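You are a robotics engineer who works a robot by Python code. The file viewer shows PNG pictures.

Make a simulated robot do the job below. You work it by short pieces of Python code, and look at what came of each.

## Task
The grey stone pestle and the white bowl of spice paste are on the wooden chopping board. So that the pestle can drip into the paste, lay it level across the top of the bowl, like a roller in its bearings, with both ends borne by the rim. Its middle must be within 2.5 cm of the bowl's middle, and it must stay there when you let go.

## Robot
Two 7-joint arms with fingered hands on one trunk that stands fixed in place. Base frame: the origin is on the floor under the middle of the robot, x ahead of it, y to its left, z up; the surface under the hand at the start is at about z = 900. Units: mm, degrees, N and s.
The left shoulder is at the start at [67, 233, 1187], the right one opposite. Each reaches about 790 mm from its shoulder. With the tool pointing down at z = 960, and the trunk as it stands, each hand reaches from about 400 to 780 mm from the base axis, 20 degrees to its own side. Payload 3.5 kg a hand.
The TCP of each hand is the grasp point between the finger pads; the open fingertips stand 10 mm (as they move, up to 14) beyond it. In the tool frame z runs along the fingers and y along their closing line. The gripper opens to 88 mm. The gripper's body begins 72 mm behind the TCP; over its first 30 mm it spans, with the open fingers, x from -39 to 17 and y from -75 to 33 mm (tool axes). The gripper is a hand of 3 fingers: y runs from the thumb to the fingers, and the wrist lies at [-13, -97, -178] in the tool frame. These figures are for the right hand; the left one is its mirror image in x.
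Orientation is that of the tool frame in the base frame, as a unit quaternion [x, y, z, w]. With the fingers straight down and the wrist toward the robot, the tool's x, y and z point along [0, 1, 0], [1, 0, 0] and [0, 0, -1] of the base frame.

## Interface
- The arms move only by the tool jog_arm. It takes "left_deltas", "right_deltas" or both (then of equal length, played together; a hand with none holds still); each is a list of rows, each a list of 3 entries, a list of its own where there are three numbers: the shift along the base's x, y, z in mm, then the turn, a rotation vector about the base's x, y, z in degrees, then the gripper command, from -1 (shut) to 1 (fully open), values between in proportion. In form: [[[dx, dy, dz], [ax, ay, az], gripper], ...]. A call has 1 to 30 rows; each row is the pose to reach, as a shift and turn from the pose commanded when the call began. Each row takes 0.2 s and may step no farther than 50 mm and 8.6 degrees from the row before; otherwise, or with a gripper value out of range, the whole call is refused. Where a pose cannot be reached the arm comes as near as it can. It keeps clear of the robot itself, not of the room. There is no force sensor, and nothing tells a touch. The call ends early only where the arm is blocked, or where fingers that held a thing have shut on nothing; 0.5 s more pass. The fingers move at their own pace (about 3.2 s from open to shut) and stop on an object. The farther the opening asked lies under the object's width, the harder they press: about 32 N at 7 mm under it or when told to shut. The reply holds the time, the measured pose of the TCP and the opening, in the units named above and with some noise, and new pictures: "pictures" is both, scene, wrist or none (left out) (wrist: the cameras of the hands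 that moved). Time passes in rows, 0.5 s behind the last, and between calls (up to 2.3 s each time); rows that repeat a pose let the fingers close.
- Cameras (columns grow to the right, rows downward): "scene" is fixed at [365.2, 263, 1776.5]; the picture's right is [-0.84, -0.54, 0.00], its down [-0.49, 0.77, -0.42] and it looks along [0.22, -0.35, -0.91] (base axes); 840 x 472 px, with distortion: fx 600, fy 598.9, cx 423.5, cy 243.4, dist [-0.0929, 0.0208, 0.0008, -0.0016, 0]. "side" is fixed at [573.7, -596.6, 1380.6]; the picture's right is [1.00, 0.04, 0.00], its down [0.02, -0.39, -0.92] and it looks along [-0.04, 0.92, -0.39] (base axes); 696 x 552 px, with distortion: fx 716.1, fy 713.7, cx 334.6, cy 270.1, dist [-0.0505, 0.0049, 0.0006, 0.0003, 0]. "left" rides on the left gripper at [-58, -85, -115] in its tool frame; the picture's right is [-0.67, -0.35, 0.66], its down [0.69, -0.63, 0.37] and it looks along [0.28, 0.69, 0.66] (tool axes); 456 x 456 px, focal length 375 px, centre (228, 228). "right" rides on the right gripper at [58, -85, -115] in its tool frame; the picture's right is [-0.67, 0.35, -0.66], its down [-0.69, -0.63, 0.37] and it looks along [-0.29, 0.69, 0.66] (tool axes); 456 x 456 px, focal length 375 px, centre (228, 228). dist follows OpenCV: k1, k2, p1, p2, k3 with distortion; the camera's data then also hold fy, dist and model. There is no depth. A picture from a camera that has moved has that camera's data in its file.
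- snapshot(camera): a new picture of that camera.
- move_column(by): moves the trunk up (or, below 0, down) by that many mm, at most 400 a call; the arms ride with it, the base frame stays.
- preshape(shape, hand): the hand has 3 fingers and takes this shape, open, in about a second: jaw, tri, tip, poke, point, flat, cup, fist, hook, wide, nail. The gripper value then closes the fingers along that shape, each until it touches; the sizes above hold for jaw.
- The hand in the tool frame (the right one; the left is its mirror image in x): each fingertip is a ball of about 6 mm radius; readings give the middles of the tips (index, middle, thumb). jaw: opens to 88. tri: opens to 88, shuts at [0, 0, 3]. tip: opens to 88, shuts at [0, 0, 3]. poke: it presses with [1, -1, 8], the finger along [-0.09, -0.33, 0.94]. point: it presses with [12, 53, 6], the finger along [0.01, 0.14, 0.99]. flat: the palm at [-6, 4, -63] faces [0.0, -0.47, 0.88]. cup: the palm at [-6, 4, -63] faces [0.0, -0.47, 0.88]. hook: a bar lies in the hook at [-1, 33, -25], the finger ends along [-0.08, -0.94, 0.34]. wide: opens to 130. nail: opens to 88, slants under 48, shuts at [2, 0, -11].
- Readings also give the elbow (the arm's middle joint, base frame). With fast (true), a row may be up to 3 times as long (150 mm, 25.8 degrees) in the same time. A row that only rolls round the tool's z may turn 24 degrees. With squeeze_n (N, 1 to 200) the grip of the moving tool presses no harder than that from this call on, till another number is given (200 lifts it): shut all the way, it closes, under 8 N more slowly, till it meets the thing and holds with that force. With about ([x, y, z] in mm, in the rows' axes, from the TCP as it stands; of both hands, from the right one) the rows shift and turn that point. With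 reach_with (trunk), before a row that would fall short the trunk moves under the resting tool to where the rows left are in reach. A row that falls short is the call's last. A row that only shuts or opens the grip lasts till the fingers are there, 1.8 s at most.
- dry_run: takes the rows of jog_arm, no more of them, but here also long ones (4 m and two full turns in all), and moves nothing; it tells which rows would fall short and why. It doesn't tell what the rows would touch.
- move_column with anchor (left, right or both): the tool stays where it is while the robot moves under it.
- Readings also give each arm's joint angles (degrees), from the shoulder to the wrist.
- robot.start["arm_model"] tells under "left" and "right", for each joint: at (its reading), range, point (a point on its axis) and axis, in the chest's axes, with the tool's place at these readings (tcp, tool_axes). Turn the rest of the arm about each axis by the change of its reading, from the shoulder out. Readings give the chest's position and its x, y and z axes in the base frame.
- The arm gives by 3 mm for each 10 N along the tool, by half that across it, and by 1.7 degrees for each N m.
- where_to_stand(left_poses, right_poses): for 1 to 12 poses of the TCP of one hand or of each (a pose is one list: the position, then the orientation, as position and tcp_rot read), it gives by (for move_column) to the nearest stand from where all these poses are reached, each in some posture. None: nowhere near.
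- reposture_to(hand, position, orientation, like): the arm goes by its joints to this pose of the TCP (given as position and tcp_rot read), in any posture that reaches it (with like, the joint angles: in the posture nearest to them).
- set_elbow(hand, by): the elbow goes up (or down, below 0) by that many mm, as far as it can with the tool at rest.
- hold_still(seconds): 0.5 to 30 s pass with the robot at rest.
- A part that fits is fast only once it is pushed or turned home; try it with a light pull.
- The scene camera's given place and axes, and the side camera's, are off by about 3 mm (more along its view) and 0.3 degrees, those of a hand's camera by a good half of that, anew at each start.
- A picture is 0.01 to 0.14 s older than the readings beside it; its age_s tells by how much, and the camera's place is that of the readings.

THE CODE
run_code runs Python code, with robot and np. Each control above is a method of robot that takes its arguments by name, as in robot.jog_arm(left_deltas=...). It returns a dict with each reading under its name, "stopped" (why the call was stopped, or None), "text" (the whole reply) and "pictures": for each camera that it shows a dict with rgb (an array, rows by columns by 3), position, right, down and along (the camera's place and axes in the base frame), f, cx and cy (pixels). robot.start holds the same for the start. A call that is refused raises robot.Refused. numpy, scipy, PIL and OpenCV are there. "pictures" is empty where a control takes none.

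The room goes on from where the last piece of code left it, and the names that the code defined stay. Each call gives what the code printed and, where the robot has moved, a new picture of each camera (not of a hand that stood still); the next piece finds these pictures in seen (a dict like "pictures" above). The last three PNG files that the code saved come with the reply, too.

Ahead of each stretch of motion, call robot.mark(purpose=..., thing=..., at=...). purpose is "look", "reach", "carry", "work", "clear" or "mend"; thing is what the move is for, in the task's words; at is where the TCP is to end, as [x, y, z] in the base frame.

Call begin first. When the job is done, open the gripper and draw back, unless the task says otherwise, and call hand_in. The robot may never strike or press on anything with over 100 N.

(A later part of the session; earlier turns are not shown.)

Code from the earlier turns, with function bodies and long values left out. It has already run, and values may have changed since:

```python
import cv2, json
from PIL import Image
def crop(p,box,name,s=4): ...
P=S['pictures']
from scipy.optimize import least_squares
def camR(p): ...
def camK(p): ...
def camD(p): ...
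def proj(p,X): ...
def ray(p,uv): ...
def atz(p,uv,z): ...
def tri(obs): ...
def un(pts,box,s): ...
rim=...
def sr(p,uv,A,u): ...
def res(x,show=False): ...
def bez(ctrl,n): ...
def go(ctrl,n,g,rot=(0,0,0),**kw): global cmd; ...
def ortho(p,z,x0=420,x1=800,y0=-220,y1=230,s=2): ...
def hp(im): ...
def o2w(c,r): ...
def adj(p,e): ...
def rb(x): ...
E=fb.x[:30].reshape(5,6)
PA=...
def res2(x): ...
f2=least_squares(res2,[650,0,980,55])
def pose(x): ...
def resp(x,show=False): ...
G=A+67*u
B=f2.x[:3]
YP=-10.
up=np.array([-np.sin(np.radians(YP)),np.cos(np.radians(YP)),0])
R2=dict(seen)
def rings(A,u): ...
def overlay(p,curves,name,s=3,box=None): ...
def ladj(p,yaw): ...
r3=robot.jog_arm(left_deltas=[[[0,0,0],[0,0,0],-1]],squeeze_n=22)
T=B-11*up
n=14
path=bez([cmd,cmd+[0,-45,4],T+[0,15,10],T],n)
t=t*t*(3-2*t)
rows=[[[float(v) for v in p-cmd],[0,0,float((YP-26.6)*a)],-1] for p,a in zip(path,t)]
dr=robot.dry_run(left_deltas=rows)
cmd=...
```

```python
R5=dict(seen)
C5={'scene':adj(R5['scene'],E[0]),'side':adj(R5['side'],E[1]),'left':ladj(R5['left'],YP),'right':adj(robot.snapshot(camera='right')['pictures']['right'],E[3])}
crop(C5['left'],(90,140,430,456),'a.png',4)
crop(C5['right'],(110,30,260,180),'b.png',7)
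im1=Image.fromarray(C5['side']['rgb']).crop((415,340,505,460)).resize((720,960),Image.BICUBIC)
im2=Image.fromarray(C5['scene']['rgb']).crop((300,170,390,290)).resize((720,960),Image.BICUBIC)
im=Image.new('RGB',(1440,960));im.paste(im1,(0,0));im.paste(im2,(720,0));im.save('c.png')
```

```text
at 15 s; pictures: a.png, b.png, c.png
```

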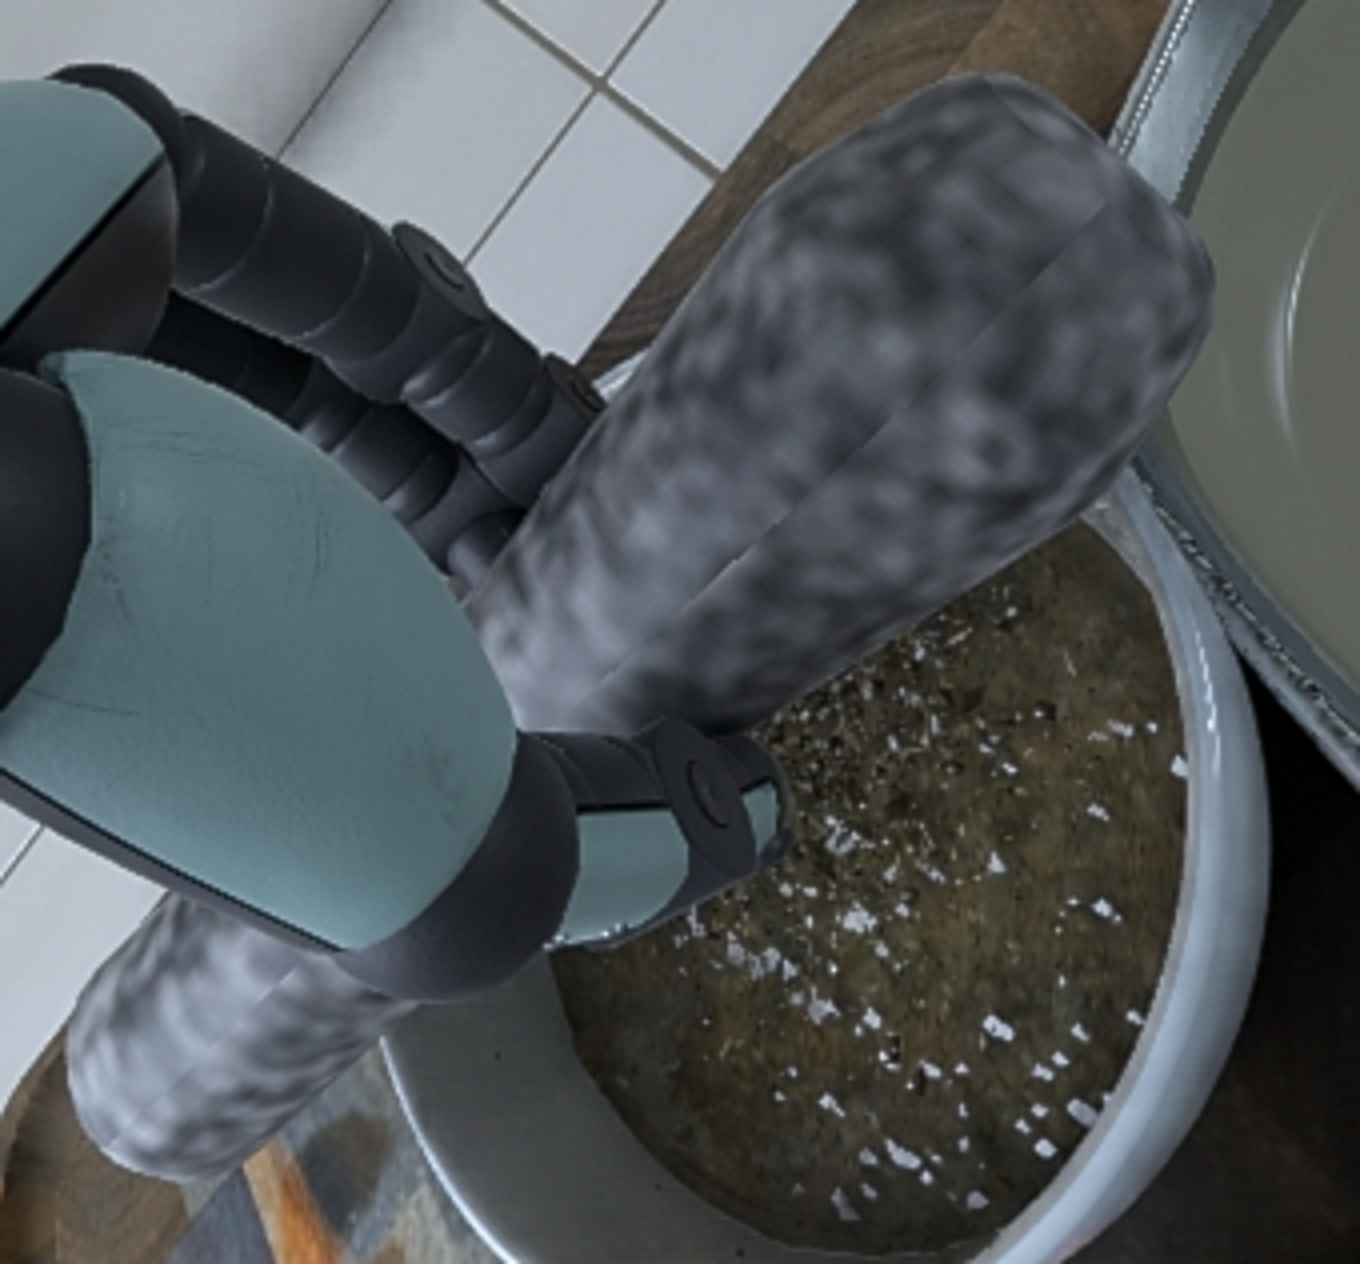

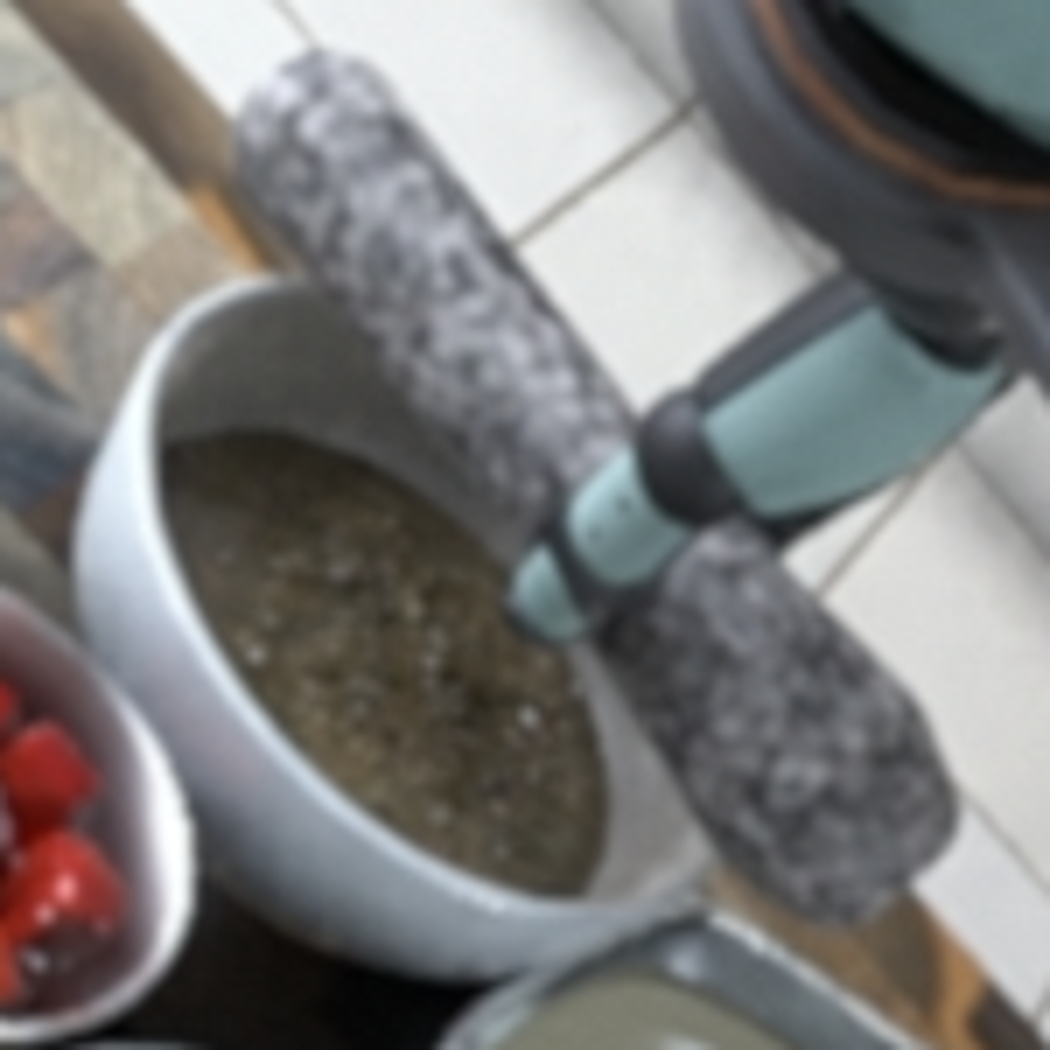

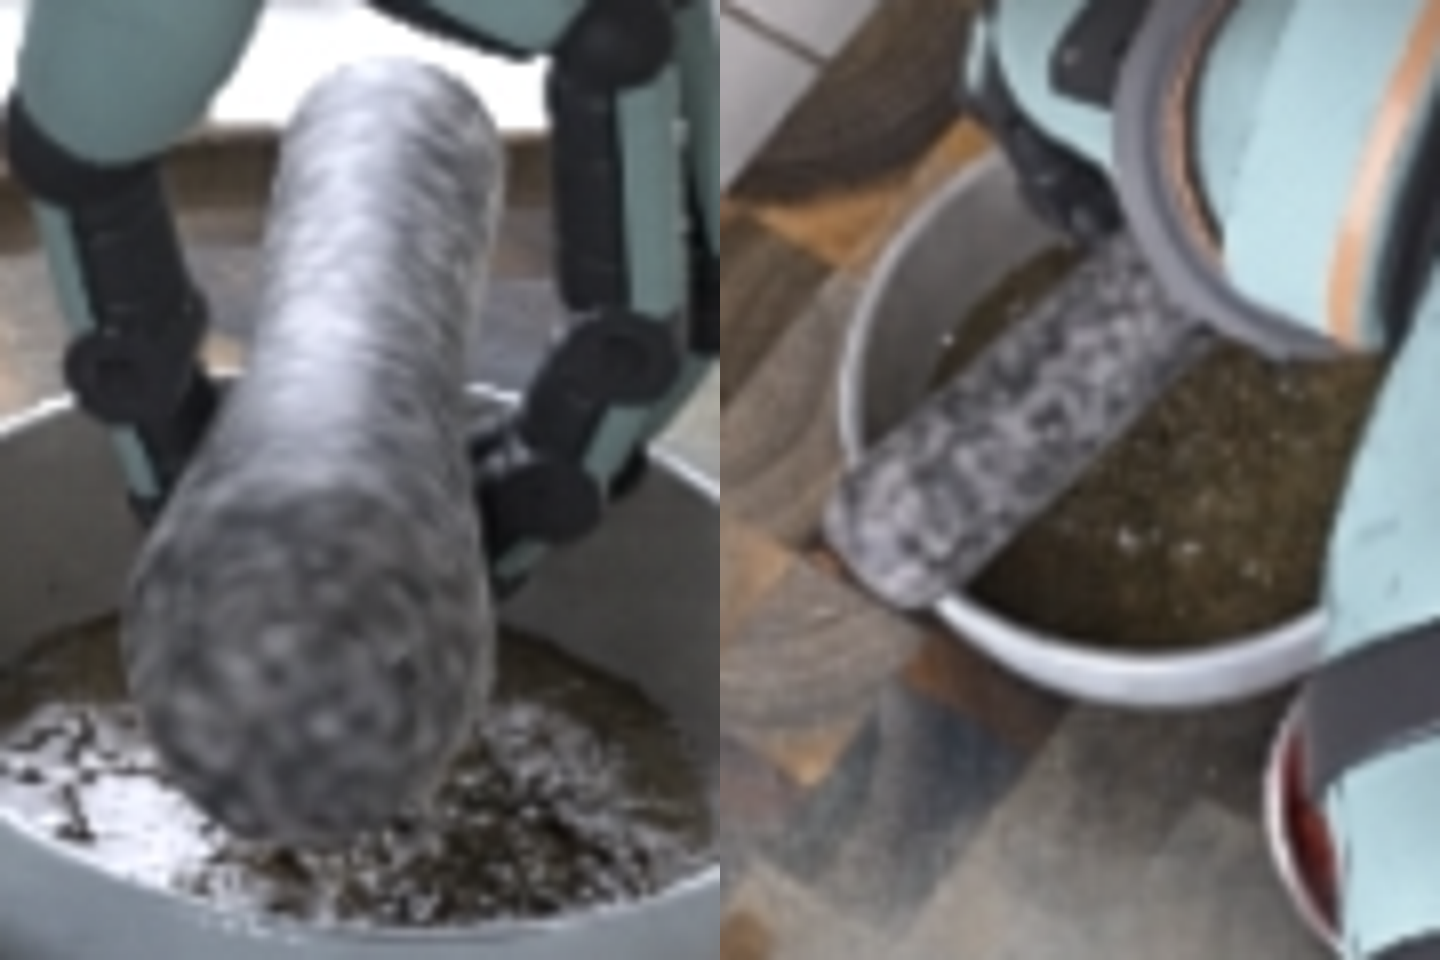

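```python
sil5={'left':un([(900,107),(830,150),(770,192),(700,280),(640,362),(560,470),(480,585),(160,905),(100,975),(1170,400),(1110,490),(1040,545),(950,600),(860,660),(770,718),(370,1050),(300,1112),(250,1155)],(90,140),4),
'right':un([(410,112),(470,190),(540,275),(610,375),(810,590),(860,645),(910,698),(262,215),(320,285),(400,385),(480,480),(630,690),(690,800),(730,860)],(110,30),7),
'side':un([(278,160),(262,260),(240,370),(185,470),(135,570),(122,630),(502,170),(484,280),(468,400),(482,520),(497,630)],(415,340),8),
'scene':un([(160,437),(240,368),(330,292),(250,580),(330,505),(410,428),(480,355)],(300,170),8)}
ks2=np.array([8,14,23,32,45,60,75,100,130,145]);r0=np.array([15,16.8,19.6,18.6,17,15.2,13.5,13.5,13.7,13.8])
def rp5(x,show=False):
    A,u=pose(x[:5]);r=[]
    for k,uv in sil5.items():
        s,d=sr(C5[k],uv,A,u); r+=list(abs(d)-np.interp(s,ks2,x[5:]))
        if show: print(k,np.round(np.c_[s,d],1).tolist())
    r.append(sr(C5['left'],un([(1120,160)],(90,140),4),A,u)[0][0]-2)
    r+=list(1.0*(x[5:]-r0))
    return r
f5=least_squares(rp5,np.r_[652,-103,1026,-10,-3,r0]);print(np.round(f5.x,2),np.std(f5.fun));rp5(f5.x,True)
A5,u5=pose(f5.x)
print('ends',sr(C5['right'],un([(272,78),(905,888)],(110,30),7),A5,u5),sr(C5['scene'],un([(130,575)],(300,170),8),A5,u5))
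sB=(B[:2]-A5[:2])@u5[:2]/(u5[:2]@u5[:2]);print('s at bowl centre',sB,'offset',A5+sB*u5-B)
for s in (sB-58,sB+58): print(s,(A5+s*u5)[2]-np.interp(s,ks2,f5.x[5:])-B[2])
th=np.linspace(0,2*np.pi,100)
circ=lambda c,r: np.c_[c[0]+r*np.cos(th),c[1]+r*np.sin(th),np.full(100,c[2])]
overlay(C5['left'],[circ(B,58.1)],'a.png',3,(150,200,456,456))
overlay(C5['right'],[circ(B,58.1)]+rings(A5,u5),'b.png',6,(110,30,260,180))
overlay(ladj(R2['left'],26.6),[circ(B,58.1)],'c.png',3,(330,0,456,300))
```

```text
[ 647.43 -102.11 1027.87  -11.62   -3.45   15.24   17.34   19.43   18.56
   16.73   15.28   12.79   13.44   13.87   13.74] 1.0351132876814697
left [[11.8, 15.5], [18.5, 17.3], [24.8, 18.6], [35.1, 17.6], [44.9, 16.3], [58.6, 14.6], [73.9, 12.3], [132.1, 12.6], [145.9, 11.8], [13.6, -18.1], [22.3, -20.5], [29.9, -20.2], [39.2, -18.8], [49.4, -17.6], [60.1, -16.3], [121.9, -15.0], [135.0, -15.0], [144.7, -15.0]]
right [[134.7, 14.0], [120.6, 14.0], [104.6, 14.5], [86.9, 13.6], [43.4, 17.7], [32.2, 18.6], [21.2, 19.7], [137.8, -12.8], [124.6, -12.4], [105.9, -12.2], [87.7, -11.5], [49.2, -13.2], [30.5, -16.4], [19.5, -17.2]]
side [[130.6, -13.0], [103.2, -12.4], [75.0, -12.1], [48.9, -15.7], [24.8, -18.6], [12.1, -18.4], [139.6, 14.4], [109.1, 14.1], [78.4, 14.1], [50.9, 17.4], [27.5, 20.5]]
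scene [[132.5, 14.5], [113.7, 14.0], [92.6, 13.3], [138.1, -14.6], [118.6, -14.4], [98.7, -14.0], [80.4, -12.9]]
ends (array([151.68199525,  -0.77352426]), array([0.95343014, 1.40720676])) (array([152.90290479]), array([0.2674609]))
s at bowl centre 79.39827882524922 offset [-2.91408504  0.59946012 35.3784936 ]
21.39827882524922 19.809108145968253
137.39827882524924 18.080861416702874
at 15 s; pictures: a.png, b.png, c.png
```

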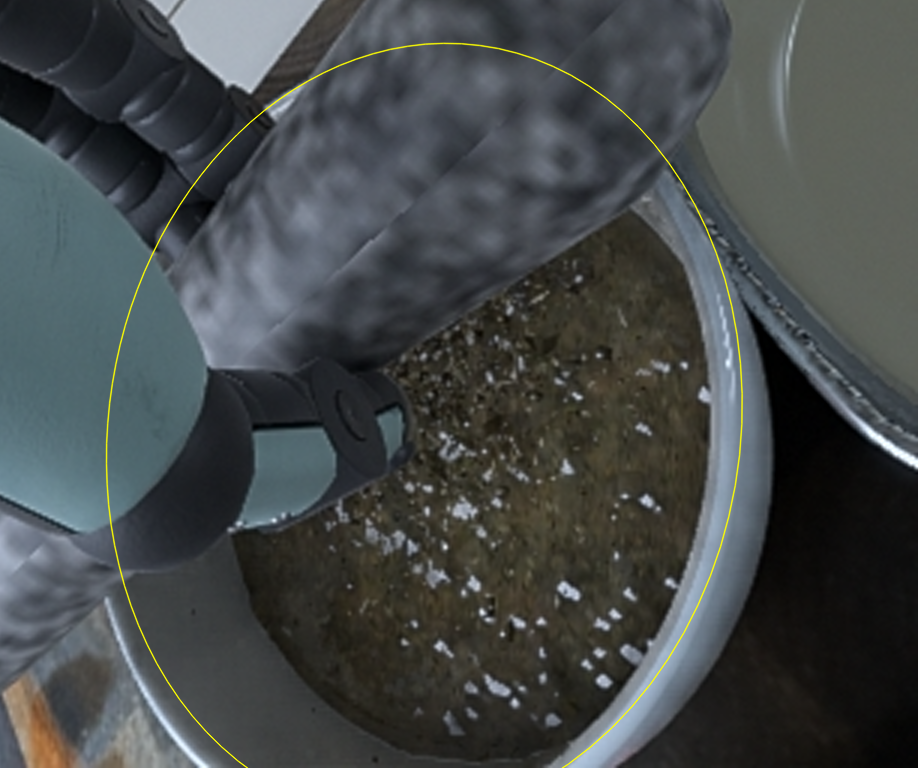

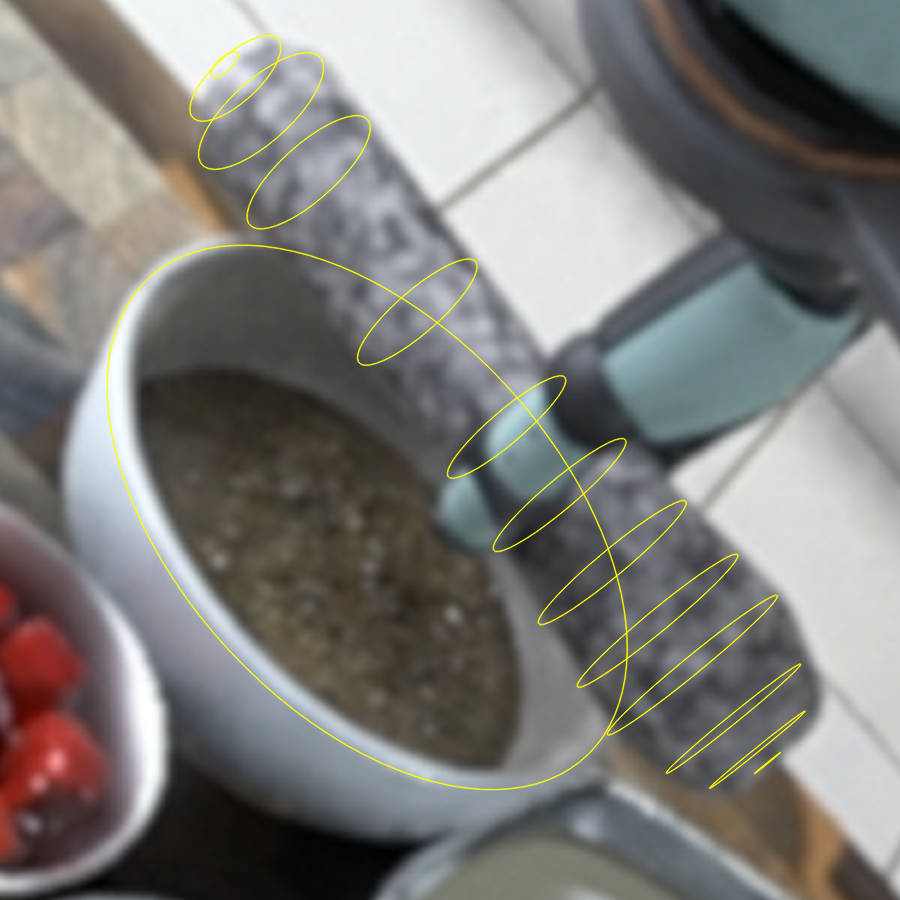

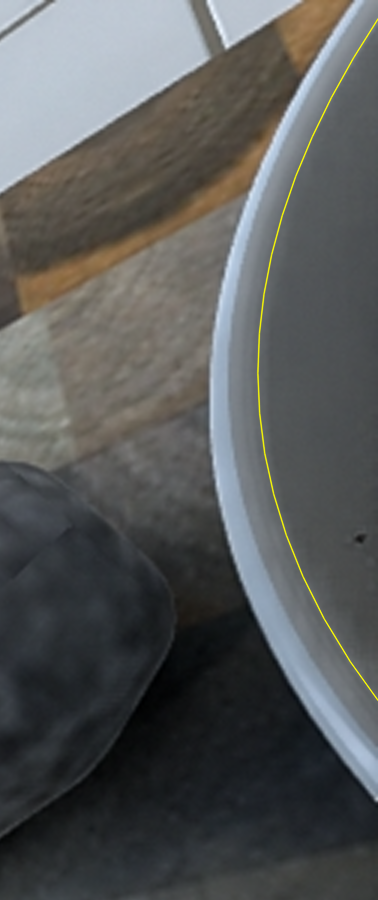

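```python
rim5={'left':un([(390,1060),(430,1160),(500,1250),(1020,1255),(1120,1120),(1190,930),(1205,780),(1180,620),(1125,490),(615,378)],(90,140),4),
'right':np.r_[un([(250,290),(180,335),(148,410),(150,510),(200,630),(290,760),(400,860),(500,903),(600,913)],(110,30),7),rim['right'][7:]],
'scene':np.r_[un([(260,168),(180,240),(135,340),(130,430),(260,622),(380,658),(480,657),(580,626)],(300,170),8),rim['scene']],
'side':rim['side']}
keys=['left','right','scene','side']
def rj(x):
    A,u=pose(x[:5]);r=[];b=x[15:19]
    for i,k in enumerate(keys):
        e=x[19+3*i:22+3*i];c=adj(C5[k],np.r_[e,0,0,0])
        w=2 if k=='left' else 1
        s,d=sr(c,sil5[k],A,u); r+=list(w*(abs(d)-np.interp(s,ks2,x[5:15])))
        X=atz(c,rim5[k],b[2]); r+=list(w*(np.hypot(X[:,0]-b[0],X[:,1]-b[1])-b[3]))
        r+=list(e*0.4)
        if k=='left': r.append(sr(c,un([(1120,160)],(90,140),4),A,u)[0][0]-2)
    r+=list(1.0*(x[5:15]-r0))
    return r
fj=least_squares(rj,np.r_[f5.x,f2.x,np.zeros(12)]);print(np.round(fj.x,2),np.std(fj.fun))
A5,u5=pose(fj.x);B5=fj.x[15:18]
sB=(B5[:2]-A5[:2])@u5[:2]/(u5[:2]@u5[:2]);print('s at bowl centre',sB,'offset',A5+sB*u5-B5)
for s in (sB-57.5,sB+57.5): print(s,(A5+s*u5)[2]-np.interp(s,ks2,fj.x[5:15])-B5[2])
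# height of the steel dish's rim next to the head
crop(P['scene'],(365,130,475,230),'a.png',6);crop(P['right'],(165,150,275,280),'b.png',6)
```

```text
[ 6.47390e+02 -1.04460e+02  1.02818e+03 -1.16700e+01 -3.85000e+00
  1.48800e+01  1.72900e+01  1.93500e+01  1.87700e+01  1.69000e+01
  1.51800e+01  1.29700e+01  1.33400e+01  1.38300e+01  1.35000e+01
  6.66670e+02 -2.45400e+01  9.88600e+02  5.79400e+01  1.47000e+00
 -2.87000e+00 -4.70000e-01 -2.22000e+00  2.20000e+00  5.50000e-01
  6.30000e-01 -7.00000e-02 -7.80000e-01  1.20000e-01  7.40000e-01
  7.00000e-01] 0.5439769176243865
s at bowl centre 82.35386564070757 offset [-2.66079535  0.54956128 34.03704748]
24.853865640707568 18.670350690384794
139.85386564070757 16.56037142069681
at 15 s; pictures: a.png, b.png
```

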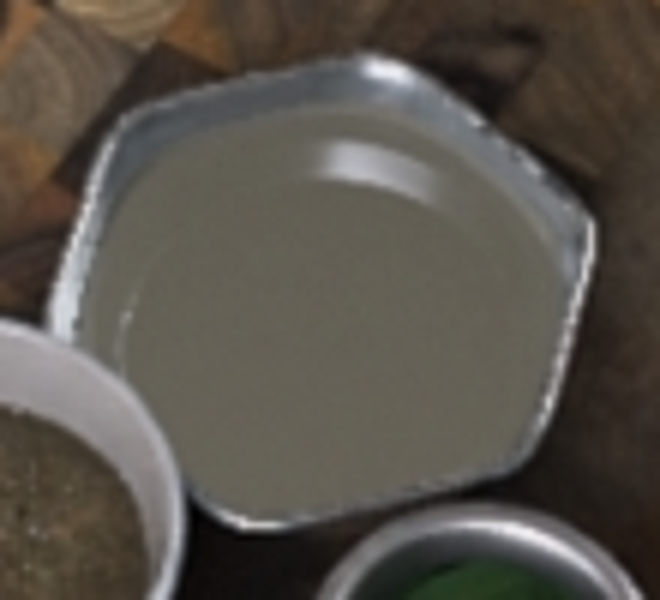

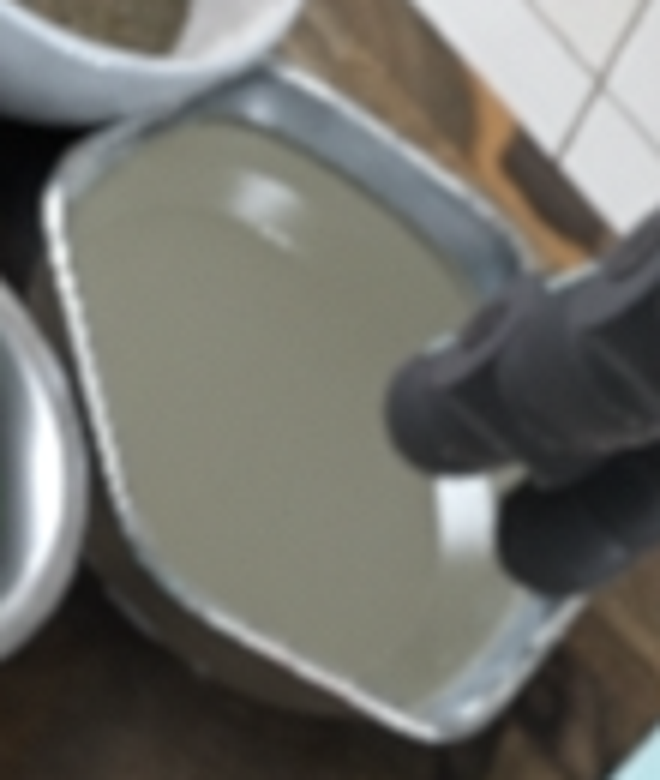

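```python
for a_,b_ in [((530,465),(150,570)),((592,218),(440,738)),((230,522),(52,185))]:
    print(tri([(PA['scene'],un(a_,(365,130),6)),(PA['right'],un(b_,(165,150),6))]))
print(tri([(PA['scene'],un((230,522),(365,130),6)),(PA['side'],un((290,785),(340,310),5))]))
```

```text
(array([ 557.00167103, -126.98628037,  969.84588524]), [array([ 0.2, -0.7]), array([-1. , -0.3])])
(array([ 582.15867805, -198.72418161,  965.68662106]), [array([-0.4,  0.7]), array([1. , 0.5])])
(array([613.78842348, -73.25953477, 963.65695477]), [array([-0. ,  0.2]), array([0.3, 0.1])])
(array([609.99431405, -72.06336561, 967.56610657]), [array([1.5, 0.8]), array([ 2.8, -0.7])])
at 15 s; pictures: none, as the robot has not moved
```

```python
uh=np.array([u5[0],u5[1],0]);uh/=np.linalg.norm(uh);nh=np.array([uh[1],-uh[0],0])
T=cmd+2.8*nh+3.8*uh+[0,0,-18.6]
robot.mark(purpose='carry',thing='grey stone pestle',at=[float(v) for v in T])
r6=go([T+[0,0,10],T+[0,0,2],T],10,-1,rot=1.15*nh)
print(T)
```

```text
t: 17.5
left_position: [665.5, -33.0, 1003.6]
left_tcp_rot: [0.766, 0.643, 0.007, -0.004]
left_gripper_width: 18.9
left_shape: jaw
left_fingertips: [[-5.4, 15.0, 3.5], [8.4, 14.7, 2.8], [1.2, -17.5, 2.2]]
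left_joint angles: [92.0, 16.0, -60.7, 50.4, 75.4, -81.4, 67.6]
left_elbow: [367.3, 196.7, 1159.2]
right_position: [395.9, -86.9, 1151.2]
right_tcp_rot: [0.707, 0.708, -0.001, -0.001]
right_gripper_width: 87.9
right_shape: jaw
right_fingertips: [[5.0, 48.9, 1.9], [-9.5, 50.6, 2.9], [-0.4, -49.7, 1.0]]
right_joint angles: [116.3, 62.7, -71.5, 130.3, 119.9, -109.3, 129.2]
right_elbow: [285.9, -388.1, 1328.7]
left joints allow a turn about the tool's z of: [50.0, -30.0]
trunk travel left (down, up): [-246.0, 209.0]
chest position: [9.6, -0.8, 1168.2]
chest axes: [[0.9927, 0.0001, -0.1204], [0.0, 1.0, 0.0007], [0.1204, -0.0007, 0.9927]]
[ 667.91079956  -32.76301628 1001.4       ]
at 18 s; pictures: scene, left, side
```

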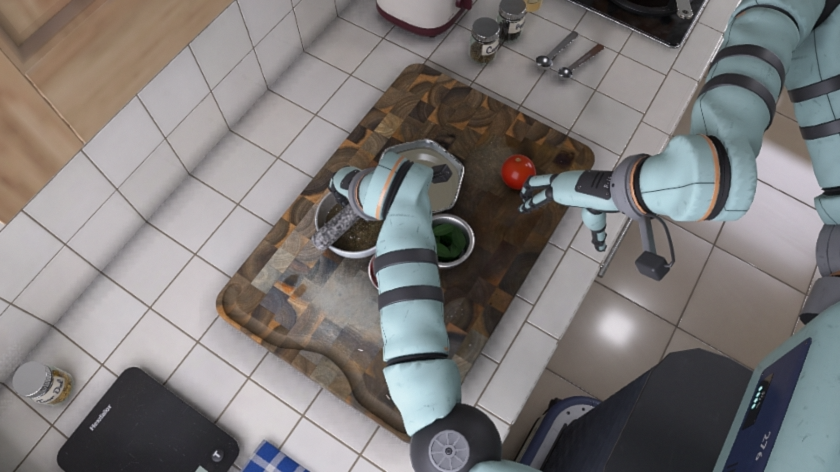

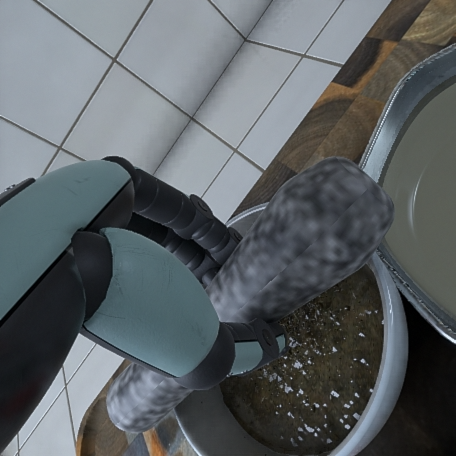

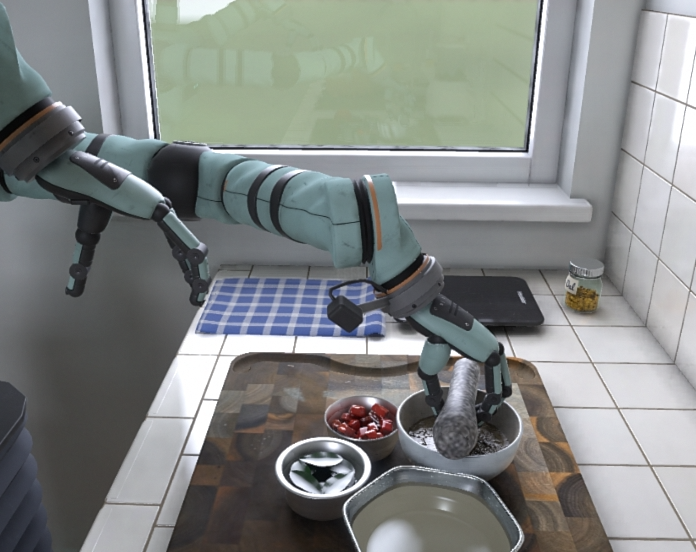

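```python
R6=dict(seen);R6['right']=robot.snapshot(camera='right')['pictures']['right']
def shift(a,b,box,m=12):
    x0,y0,x1,y1=box;g=lambda p:cv2.cvtColor(p['rgb'],cv2.COLOR_RGB2GRAY).astype(np.float32)
    R_=cv2.matchTemplate(g(b)[y0-m:y1+m,x0-m:x1+m],g(a)[y0:y1,x0:x1],cv2.TM_CCOEFF_NORMED)
    _,v,_,(i,j)=cv2.minMaxLoc(R_)
    if not(0<i<2*m and 0<j<2*m): return None
    di=.5*(R_[j,i-1]-R_[j,i+1])/(R_[j,i-1]-2*R_[j,i]+R_[j,i+1]);dj=.5*(R_[j-1,i]-R_[j+1,i])/(R_[j-1,i]-2*R_[j,i]+R_[j+1,i])
    return np.round([i+di-m,j+dj-m,v],2)
print('in hand',shift(R5['left'],R6['left'],(300,190,360,240)),shift(R5['left'],R6['left'],(118,388,150,418)))
for nm,s,bs,br in (('head',15,(438,400,470,436),(212,125,238,153)),('handle',138,(452,346,476,368),(148,40,168,66))):
    X=A5+s*u5
    ds=shift(R5['side'],R6['side'],bs,20);dr_=shift(C5['right'],R6['right'],br,20)
    Y,e=tri([(C5['side'],proj(C5['side'],X)[0]+ds[:2]),(C5['right'],proj(C5['right'],X)[0]+dr_[:2])]);print(nm,ds,dr_,Y-X,e)
print('bowl',shift(P['side'],R6['side'],(495,430,528,470)), shift(C5['right'],R6['right'],(118,90,160,160)))
crop(R6['right'],(110,30,260,180),'b.png',7);crop(R6['side'],(390,345,530,485),'c.png',7)
```

```text
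in hand [-0.29 -1.31  0.99] [-0.34 -1.87  0.99]
head [ 1.4  14.17  0.95] [-10.92   4.17   0.96] [  2.69441752   3.17068034 -16.73909344] [array([ 0.1, -0.1]), array([-0. ,  0.1])]
Traceback (most recent call last):
  File "code22", line 14, in <module>
    Y,e=tri([(C5['side'],proj(C5['side'],X)[0]+ds[:2]),(C5['right'],proj(C5['right'],X)[0]+dr_[:2])]);print(nm,ds,dr_,Y-X,e)
                                               ~~^^^^
TypeError: 'NoneType' object is not subscriptable
at 18 s; pictures: none, as the robot has not moved
```

```python
print('bowl',shift(P['side'],R6['side'],(495,430,528,470)), shift(C5['right'],R6['right'],(118,90,160,160)))
print(shift(C5['right'],R6['right'],(148,44,166,66),14),proj(C5['right'],A5+138*u5+[2.7,3.2,-15])-proj(C5['right'],A5+138*u5))
crop(R6['right'],(110,30,260,180),'b.png',7);crop(R6['side'],(390,345,530,485),'c.png',7)
```

```text
bowl [0.08 0.12 0.86] [0.02 0.01 1.  ]
[-7.36  5.6   0.91] [[-8.30606141  6.031907  ]]
at 18 s; pictures: b.png, c.png
```

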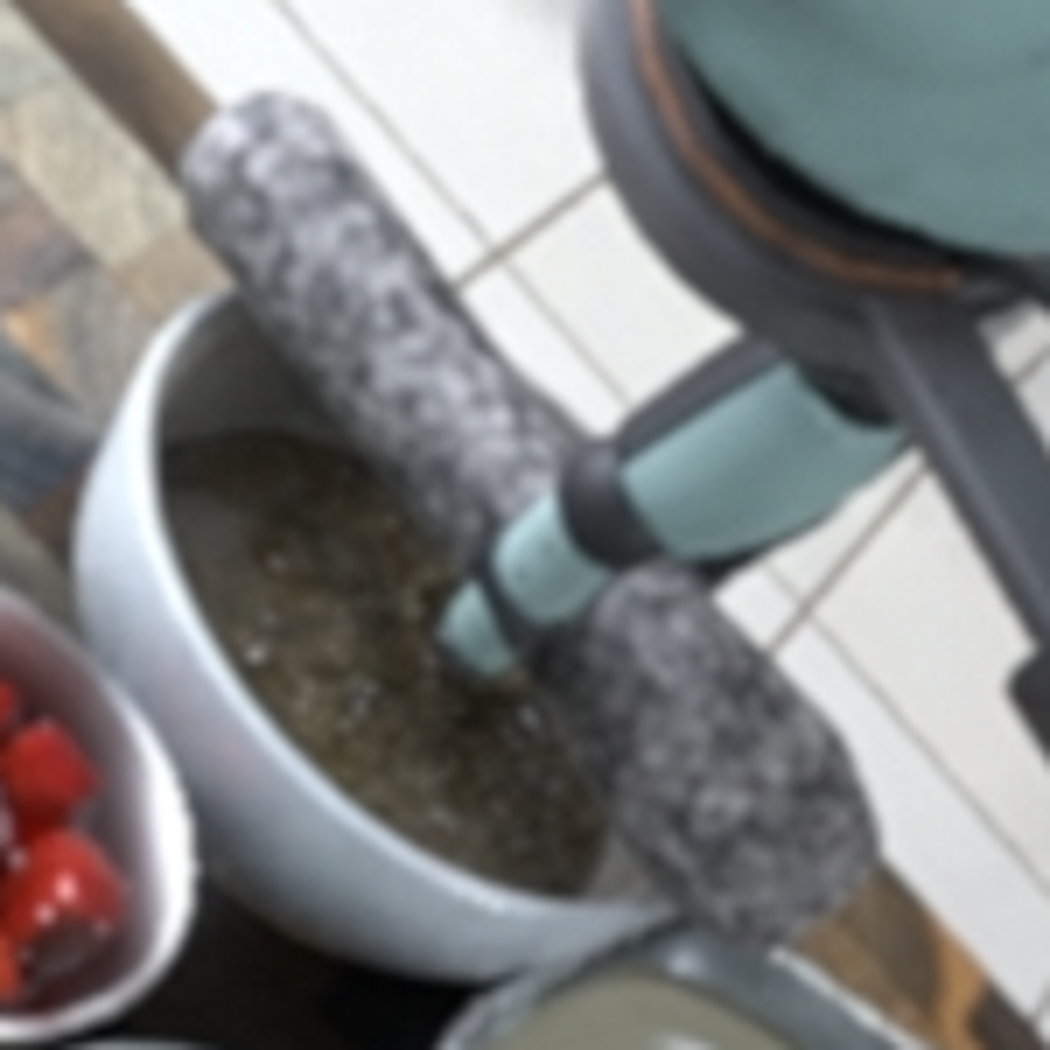

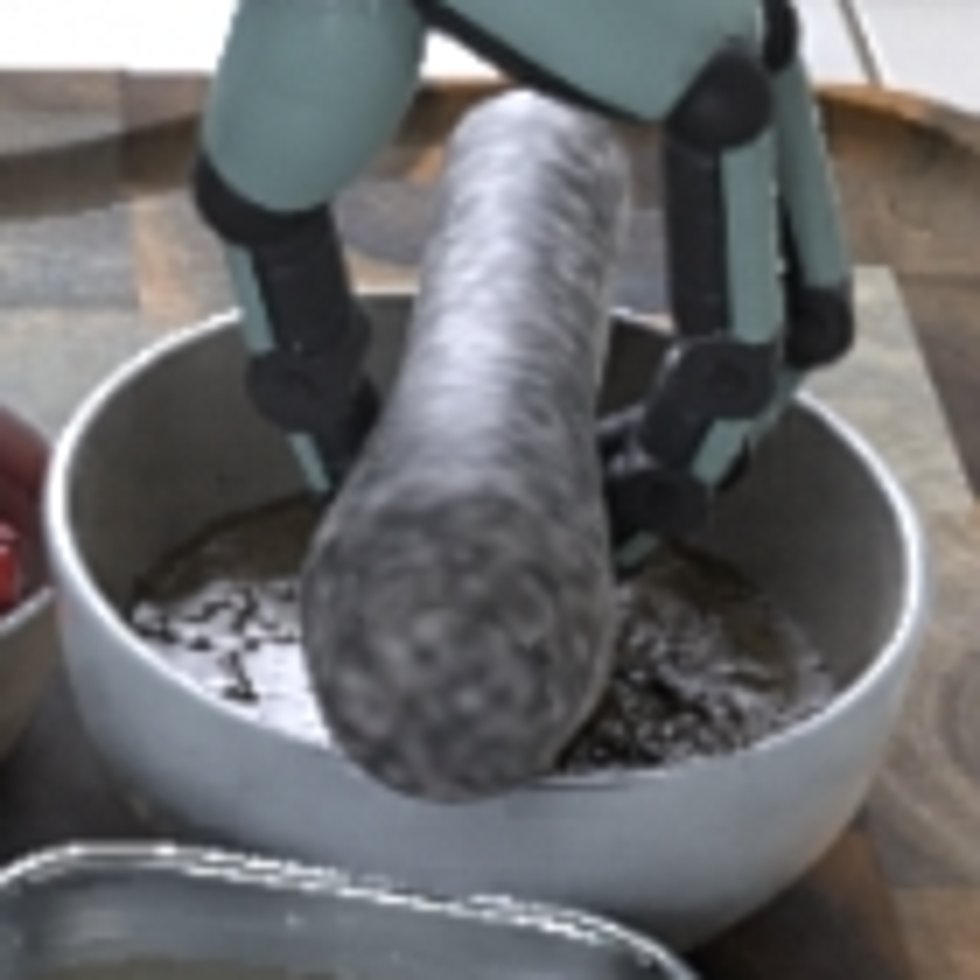

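```python
robot.mark(purpose='clear',thing='grey stone pestle',at=[float(v) for v in cmd])
ws=[15,18.3,21.6,24.9,28.2,31.5,35]
r7=robot.jog_arm(left_deltas=[[[0,0,0],[0,0,0],w/44-1] for w in ws],pictures='wrist');print(r7['text'])
```

```text
t: 19.4
left_position: [666.5, -33.1, 1003.3]
left_tcp_rot: [0.766, 0.643, 0.007, -0.005]
left_gripper_width: 34.3
left_shape: jaw
left_fingertips: [[-5.4, 23.0, 3.2], [9.8, 23.1, 3.4], [0.5, -23.4, 1.2]]
left_joint angles: [91.8, 16.0, -60.7, 50.5, 75.3, -81.3, 67.6]
left_elbow: [367.3, 197.0, 1159.1]
right_position: [396.0, -86.8, 1151.2]
right_tcp_rot: [0.707, 0.708, -0.001, -0.001]
right_gripper_width: 87.9
right_shape: jaw
right_fingertips: [[5.0, 48.9, 1.9], [-9.5, 50.6, 2.9], [-0.4, -49.7, 1.0]]
right_joint angles: [116.3, 62.8, -71.5, 130.3, 119.9, -109.3, 129.2]
right_elbow: [285.9, -388.1, 1328.7]
left joints allow a turn about the tool's z of: [50.0, -30.0]
trunk travel left (down, up): [-246.0, 209.0]
chest position: [9.8, -0.7, 1168.1]
chest axes: [[0.9927, 0.0001, -0.1207], [0.0, 1.0, 0.0007], [0.1207, -0.0007, 0.9927]]
at 19 s; pictures: scene, left, side
```

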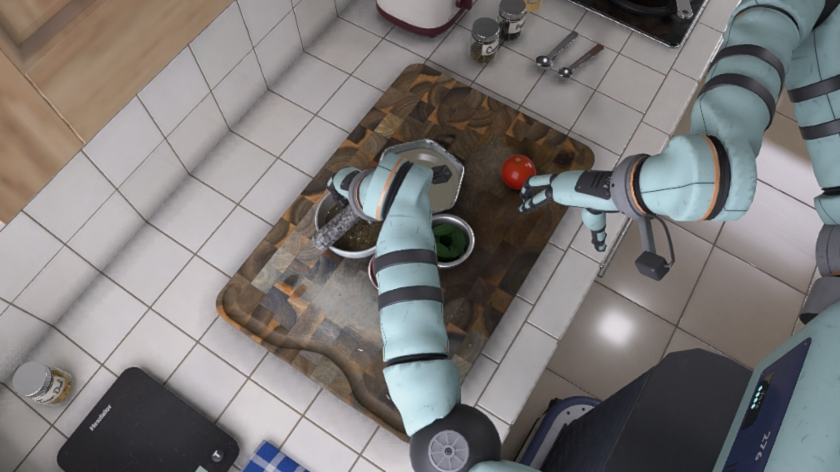

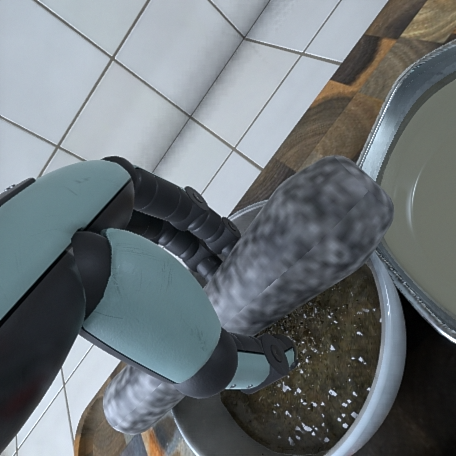

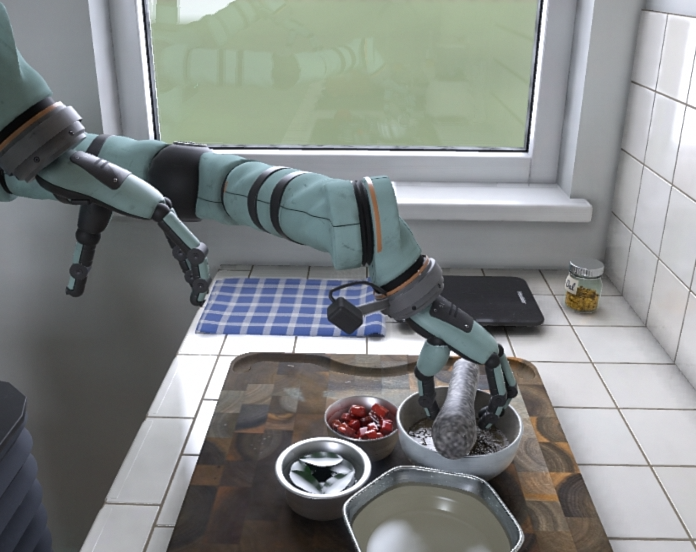

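```python
R7=dict(seen);L=robot.snapshot(camera='left')['pictures']['left']
for a_,b_ in ((R6['left'],r7['pictures']['left']),(r7['pictures']['left'],R7['left']),(R7['left'],L)):
    print(shift(a_,b_,(300,190,360,240)),shift(a_,b_,(118,388,150,418)),shift(a_,b_,(300,380,370,430)))
print(shift(R6['side'],R7['side'],(440,415,470,450)))
crop(R7['side'],(390,345,530,485),'c.png',7)
```

```text
[1.22 2.7  0.98] [-2.67  2.08  0.96] [-2.28 -1.05  0.96]
[ 0.   -0.02  1.  ] [0. 0. 1.] [0.01 0.   1.  ]
[ 0.01 -0.    1.  ] [-0.    0.02  1.  ] [0.01 0.   1.  ]
[-1.89 -0.42  0.91]
at 19 s; pictures: c.png
```

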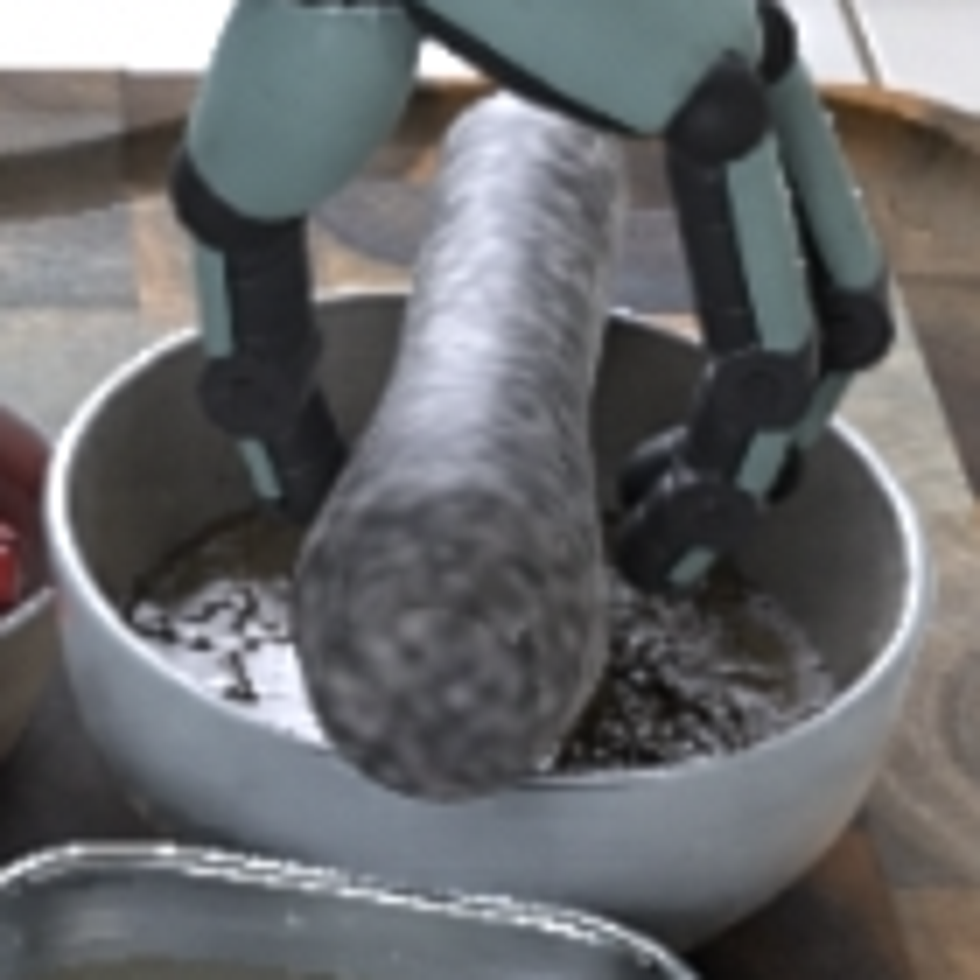

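```python
r8=robot.jog_arm(left_deltas=[[[0,0,0],[0,0,0],58/44-1]],pictures='wrist');print(r8['t'],r8['left_gripper_width'],r8['left_position'])
a_,b_=R7['left'],r8['pictures']['left']
print(shift(a_,b_,(300,190,360,240)),shift(a_,b_,(118,388,150,418)),shift(a_,b_,(330,380,370,430)))
```

```text
20.2 55.9 [666.5, -33.0, 1003.2]
[ 0.08 -0.06  0.99] [0.02 0.01 1.  ] [0.07 0.01 1.  ]
at 20 s; pictures: scene, left, side
```

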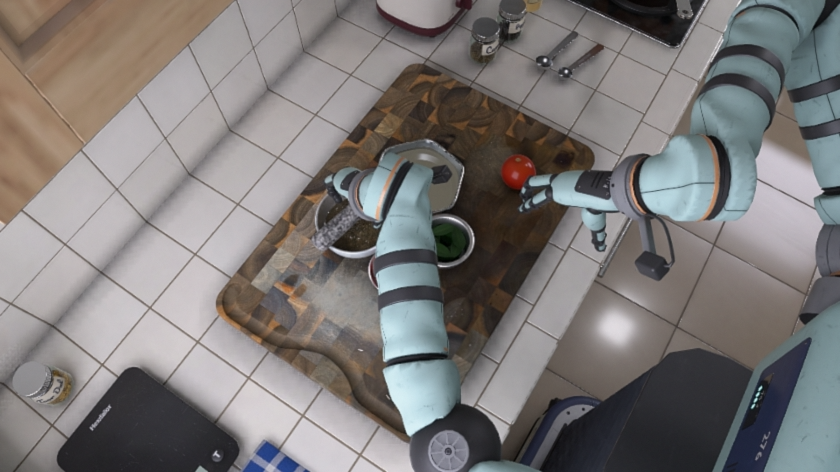

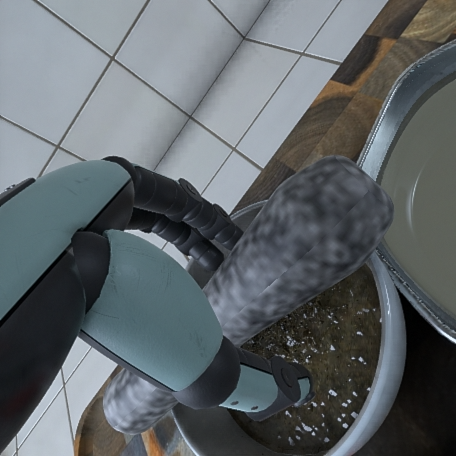

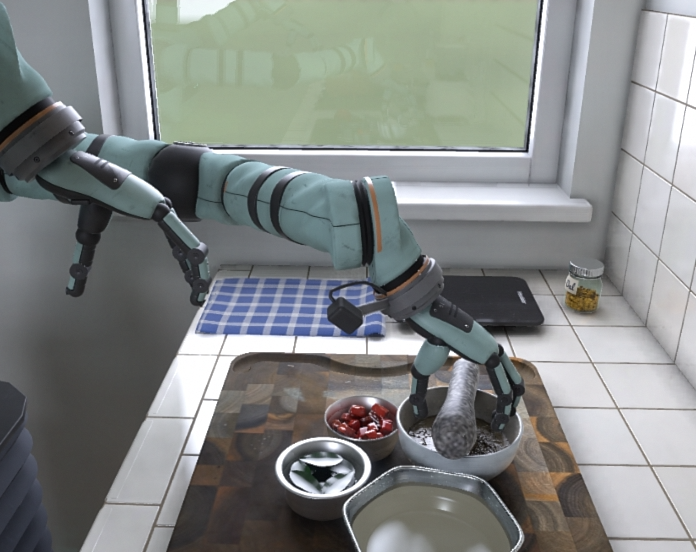

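```python
R8=dict(seen)
W=np.array([560,150,1140.]);n=14
path=bez([cmd,cmd+[0,0,60],cmd+[0,0,100],cmd+[0,0,125],W],n)
rows=[[[float(v) for v in p-cmd],[0,0,0],(58/44-1) if p[2]<1020 else 1.0] for p in path]
dr=robot.dry_run(left_deltas=rows);print(dr['text'])
if 'every row' in dr['text']:
    robot.mark(purpose='clear',thing='grey stone pestle',at=[float(v) for v in W])
    r9=robot.jog_arm(left_deltas=rows);cmd=W.copy();print(r9['text'])
```

```text
every row is in reach
left fingertips at the last pose, as now bent (base frame): [[592.0, 137.0, 1138.0], [595.0, 152.0, 1138.0], [524.0, 155.0, 1139.0]]
t: 24.2
left_position: [558.8, 151.0, 1142.3]
left_tcp_rot: [0.766, 0.643, 0.006, -0.004]
left_gripper_width: 87.1
left_shape: jaw
left_fingertips: [[-5.1, 49.2, 1.6], [9.0, 49.4, 3.5], [0.6, -50.1, 1.2]]
left_joint angles: [88.7, 57.9, -50.3, 99.6, 102.5, -105.0, 81.4]
left_elbow: [316.5, 402.4, 1219.2]
right_position: [395.7, -86.2, 1150.0]
right_tcp_rot: [0.707, 0.708, -0.001, 0.0]
right_gripper_width: 87.9
right_shape: jaw
right_fingertips: [[5.0, 48.9, 1.9], [-9.5, 50.6, 2.9], [-0.4, -49.7, 1.0]]
right_joint angles: [115.9, 62.6, -71.6, 130.3, 119.5, -109.1, 129.1]
right_elbow: [285.9, -388.1, 1328.7]
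left joints allow a turn about the tool's z of: [100.0, -100.0]
trunk travel left (down, up): [-246.0, 209.0]
chest position: [9.2, -0.7, 1169.5]
chest axes: [[0.9929, 0.0, -0.1187], [0.0, 1.0, -0.0001], [0.1187, 0.0001, 0.9929]]
at 24 s; pictures: scene, left, side
```

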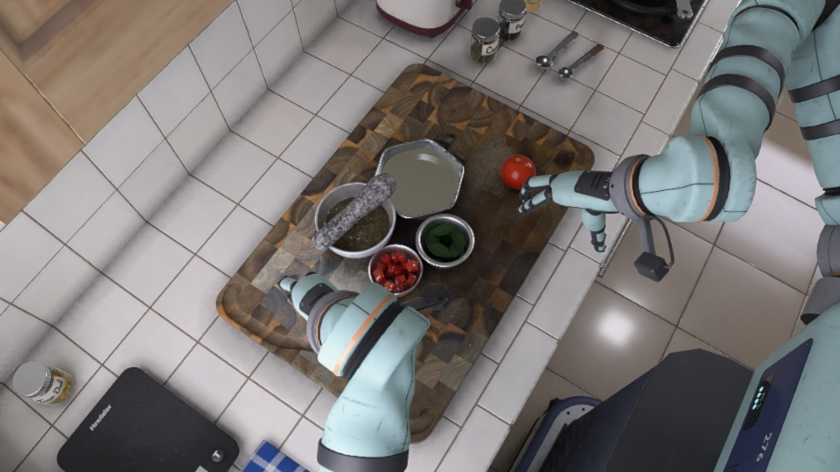

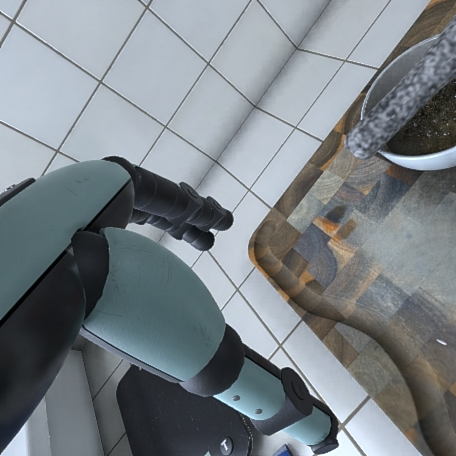

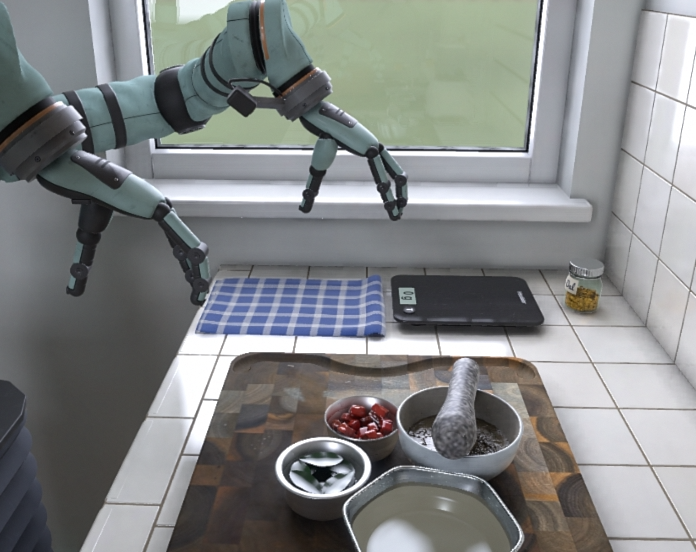

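```python
R9=dict(seen);R9['right']=robot.snapshot(camera='right')['pictures']['right']
print('drift',shift(R7['side'],R9['side'],(440,415,470,450)),'bowl',shift(P['side'],R9['side'],(495,440,528,475)))
ue=uh*np.cos(np.radians(2.5))-np.array([0,0,np.sin(np.radians(2.5))])
Ae=B+[0,0,18]-76.5*ue
overlay(adj(R9['scene'],E[0]),[circ(B,58.1)]+rings(Ae,ue),'a.png',8,(300,160,410,270))
overlay(adj(R9['right'],E[3]),[circ(B,58.1)]+rings(Ae,ue),'b.png',6,(110,30,260,180))
```

```text
drift [-0.01  0.06  0.79] bowl [0.08 0.12 0.96]
at 24 s; pictures: a.png, b.png
```

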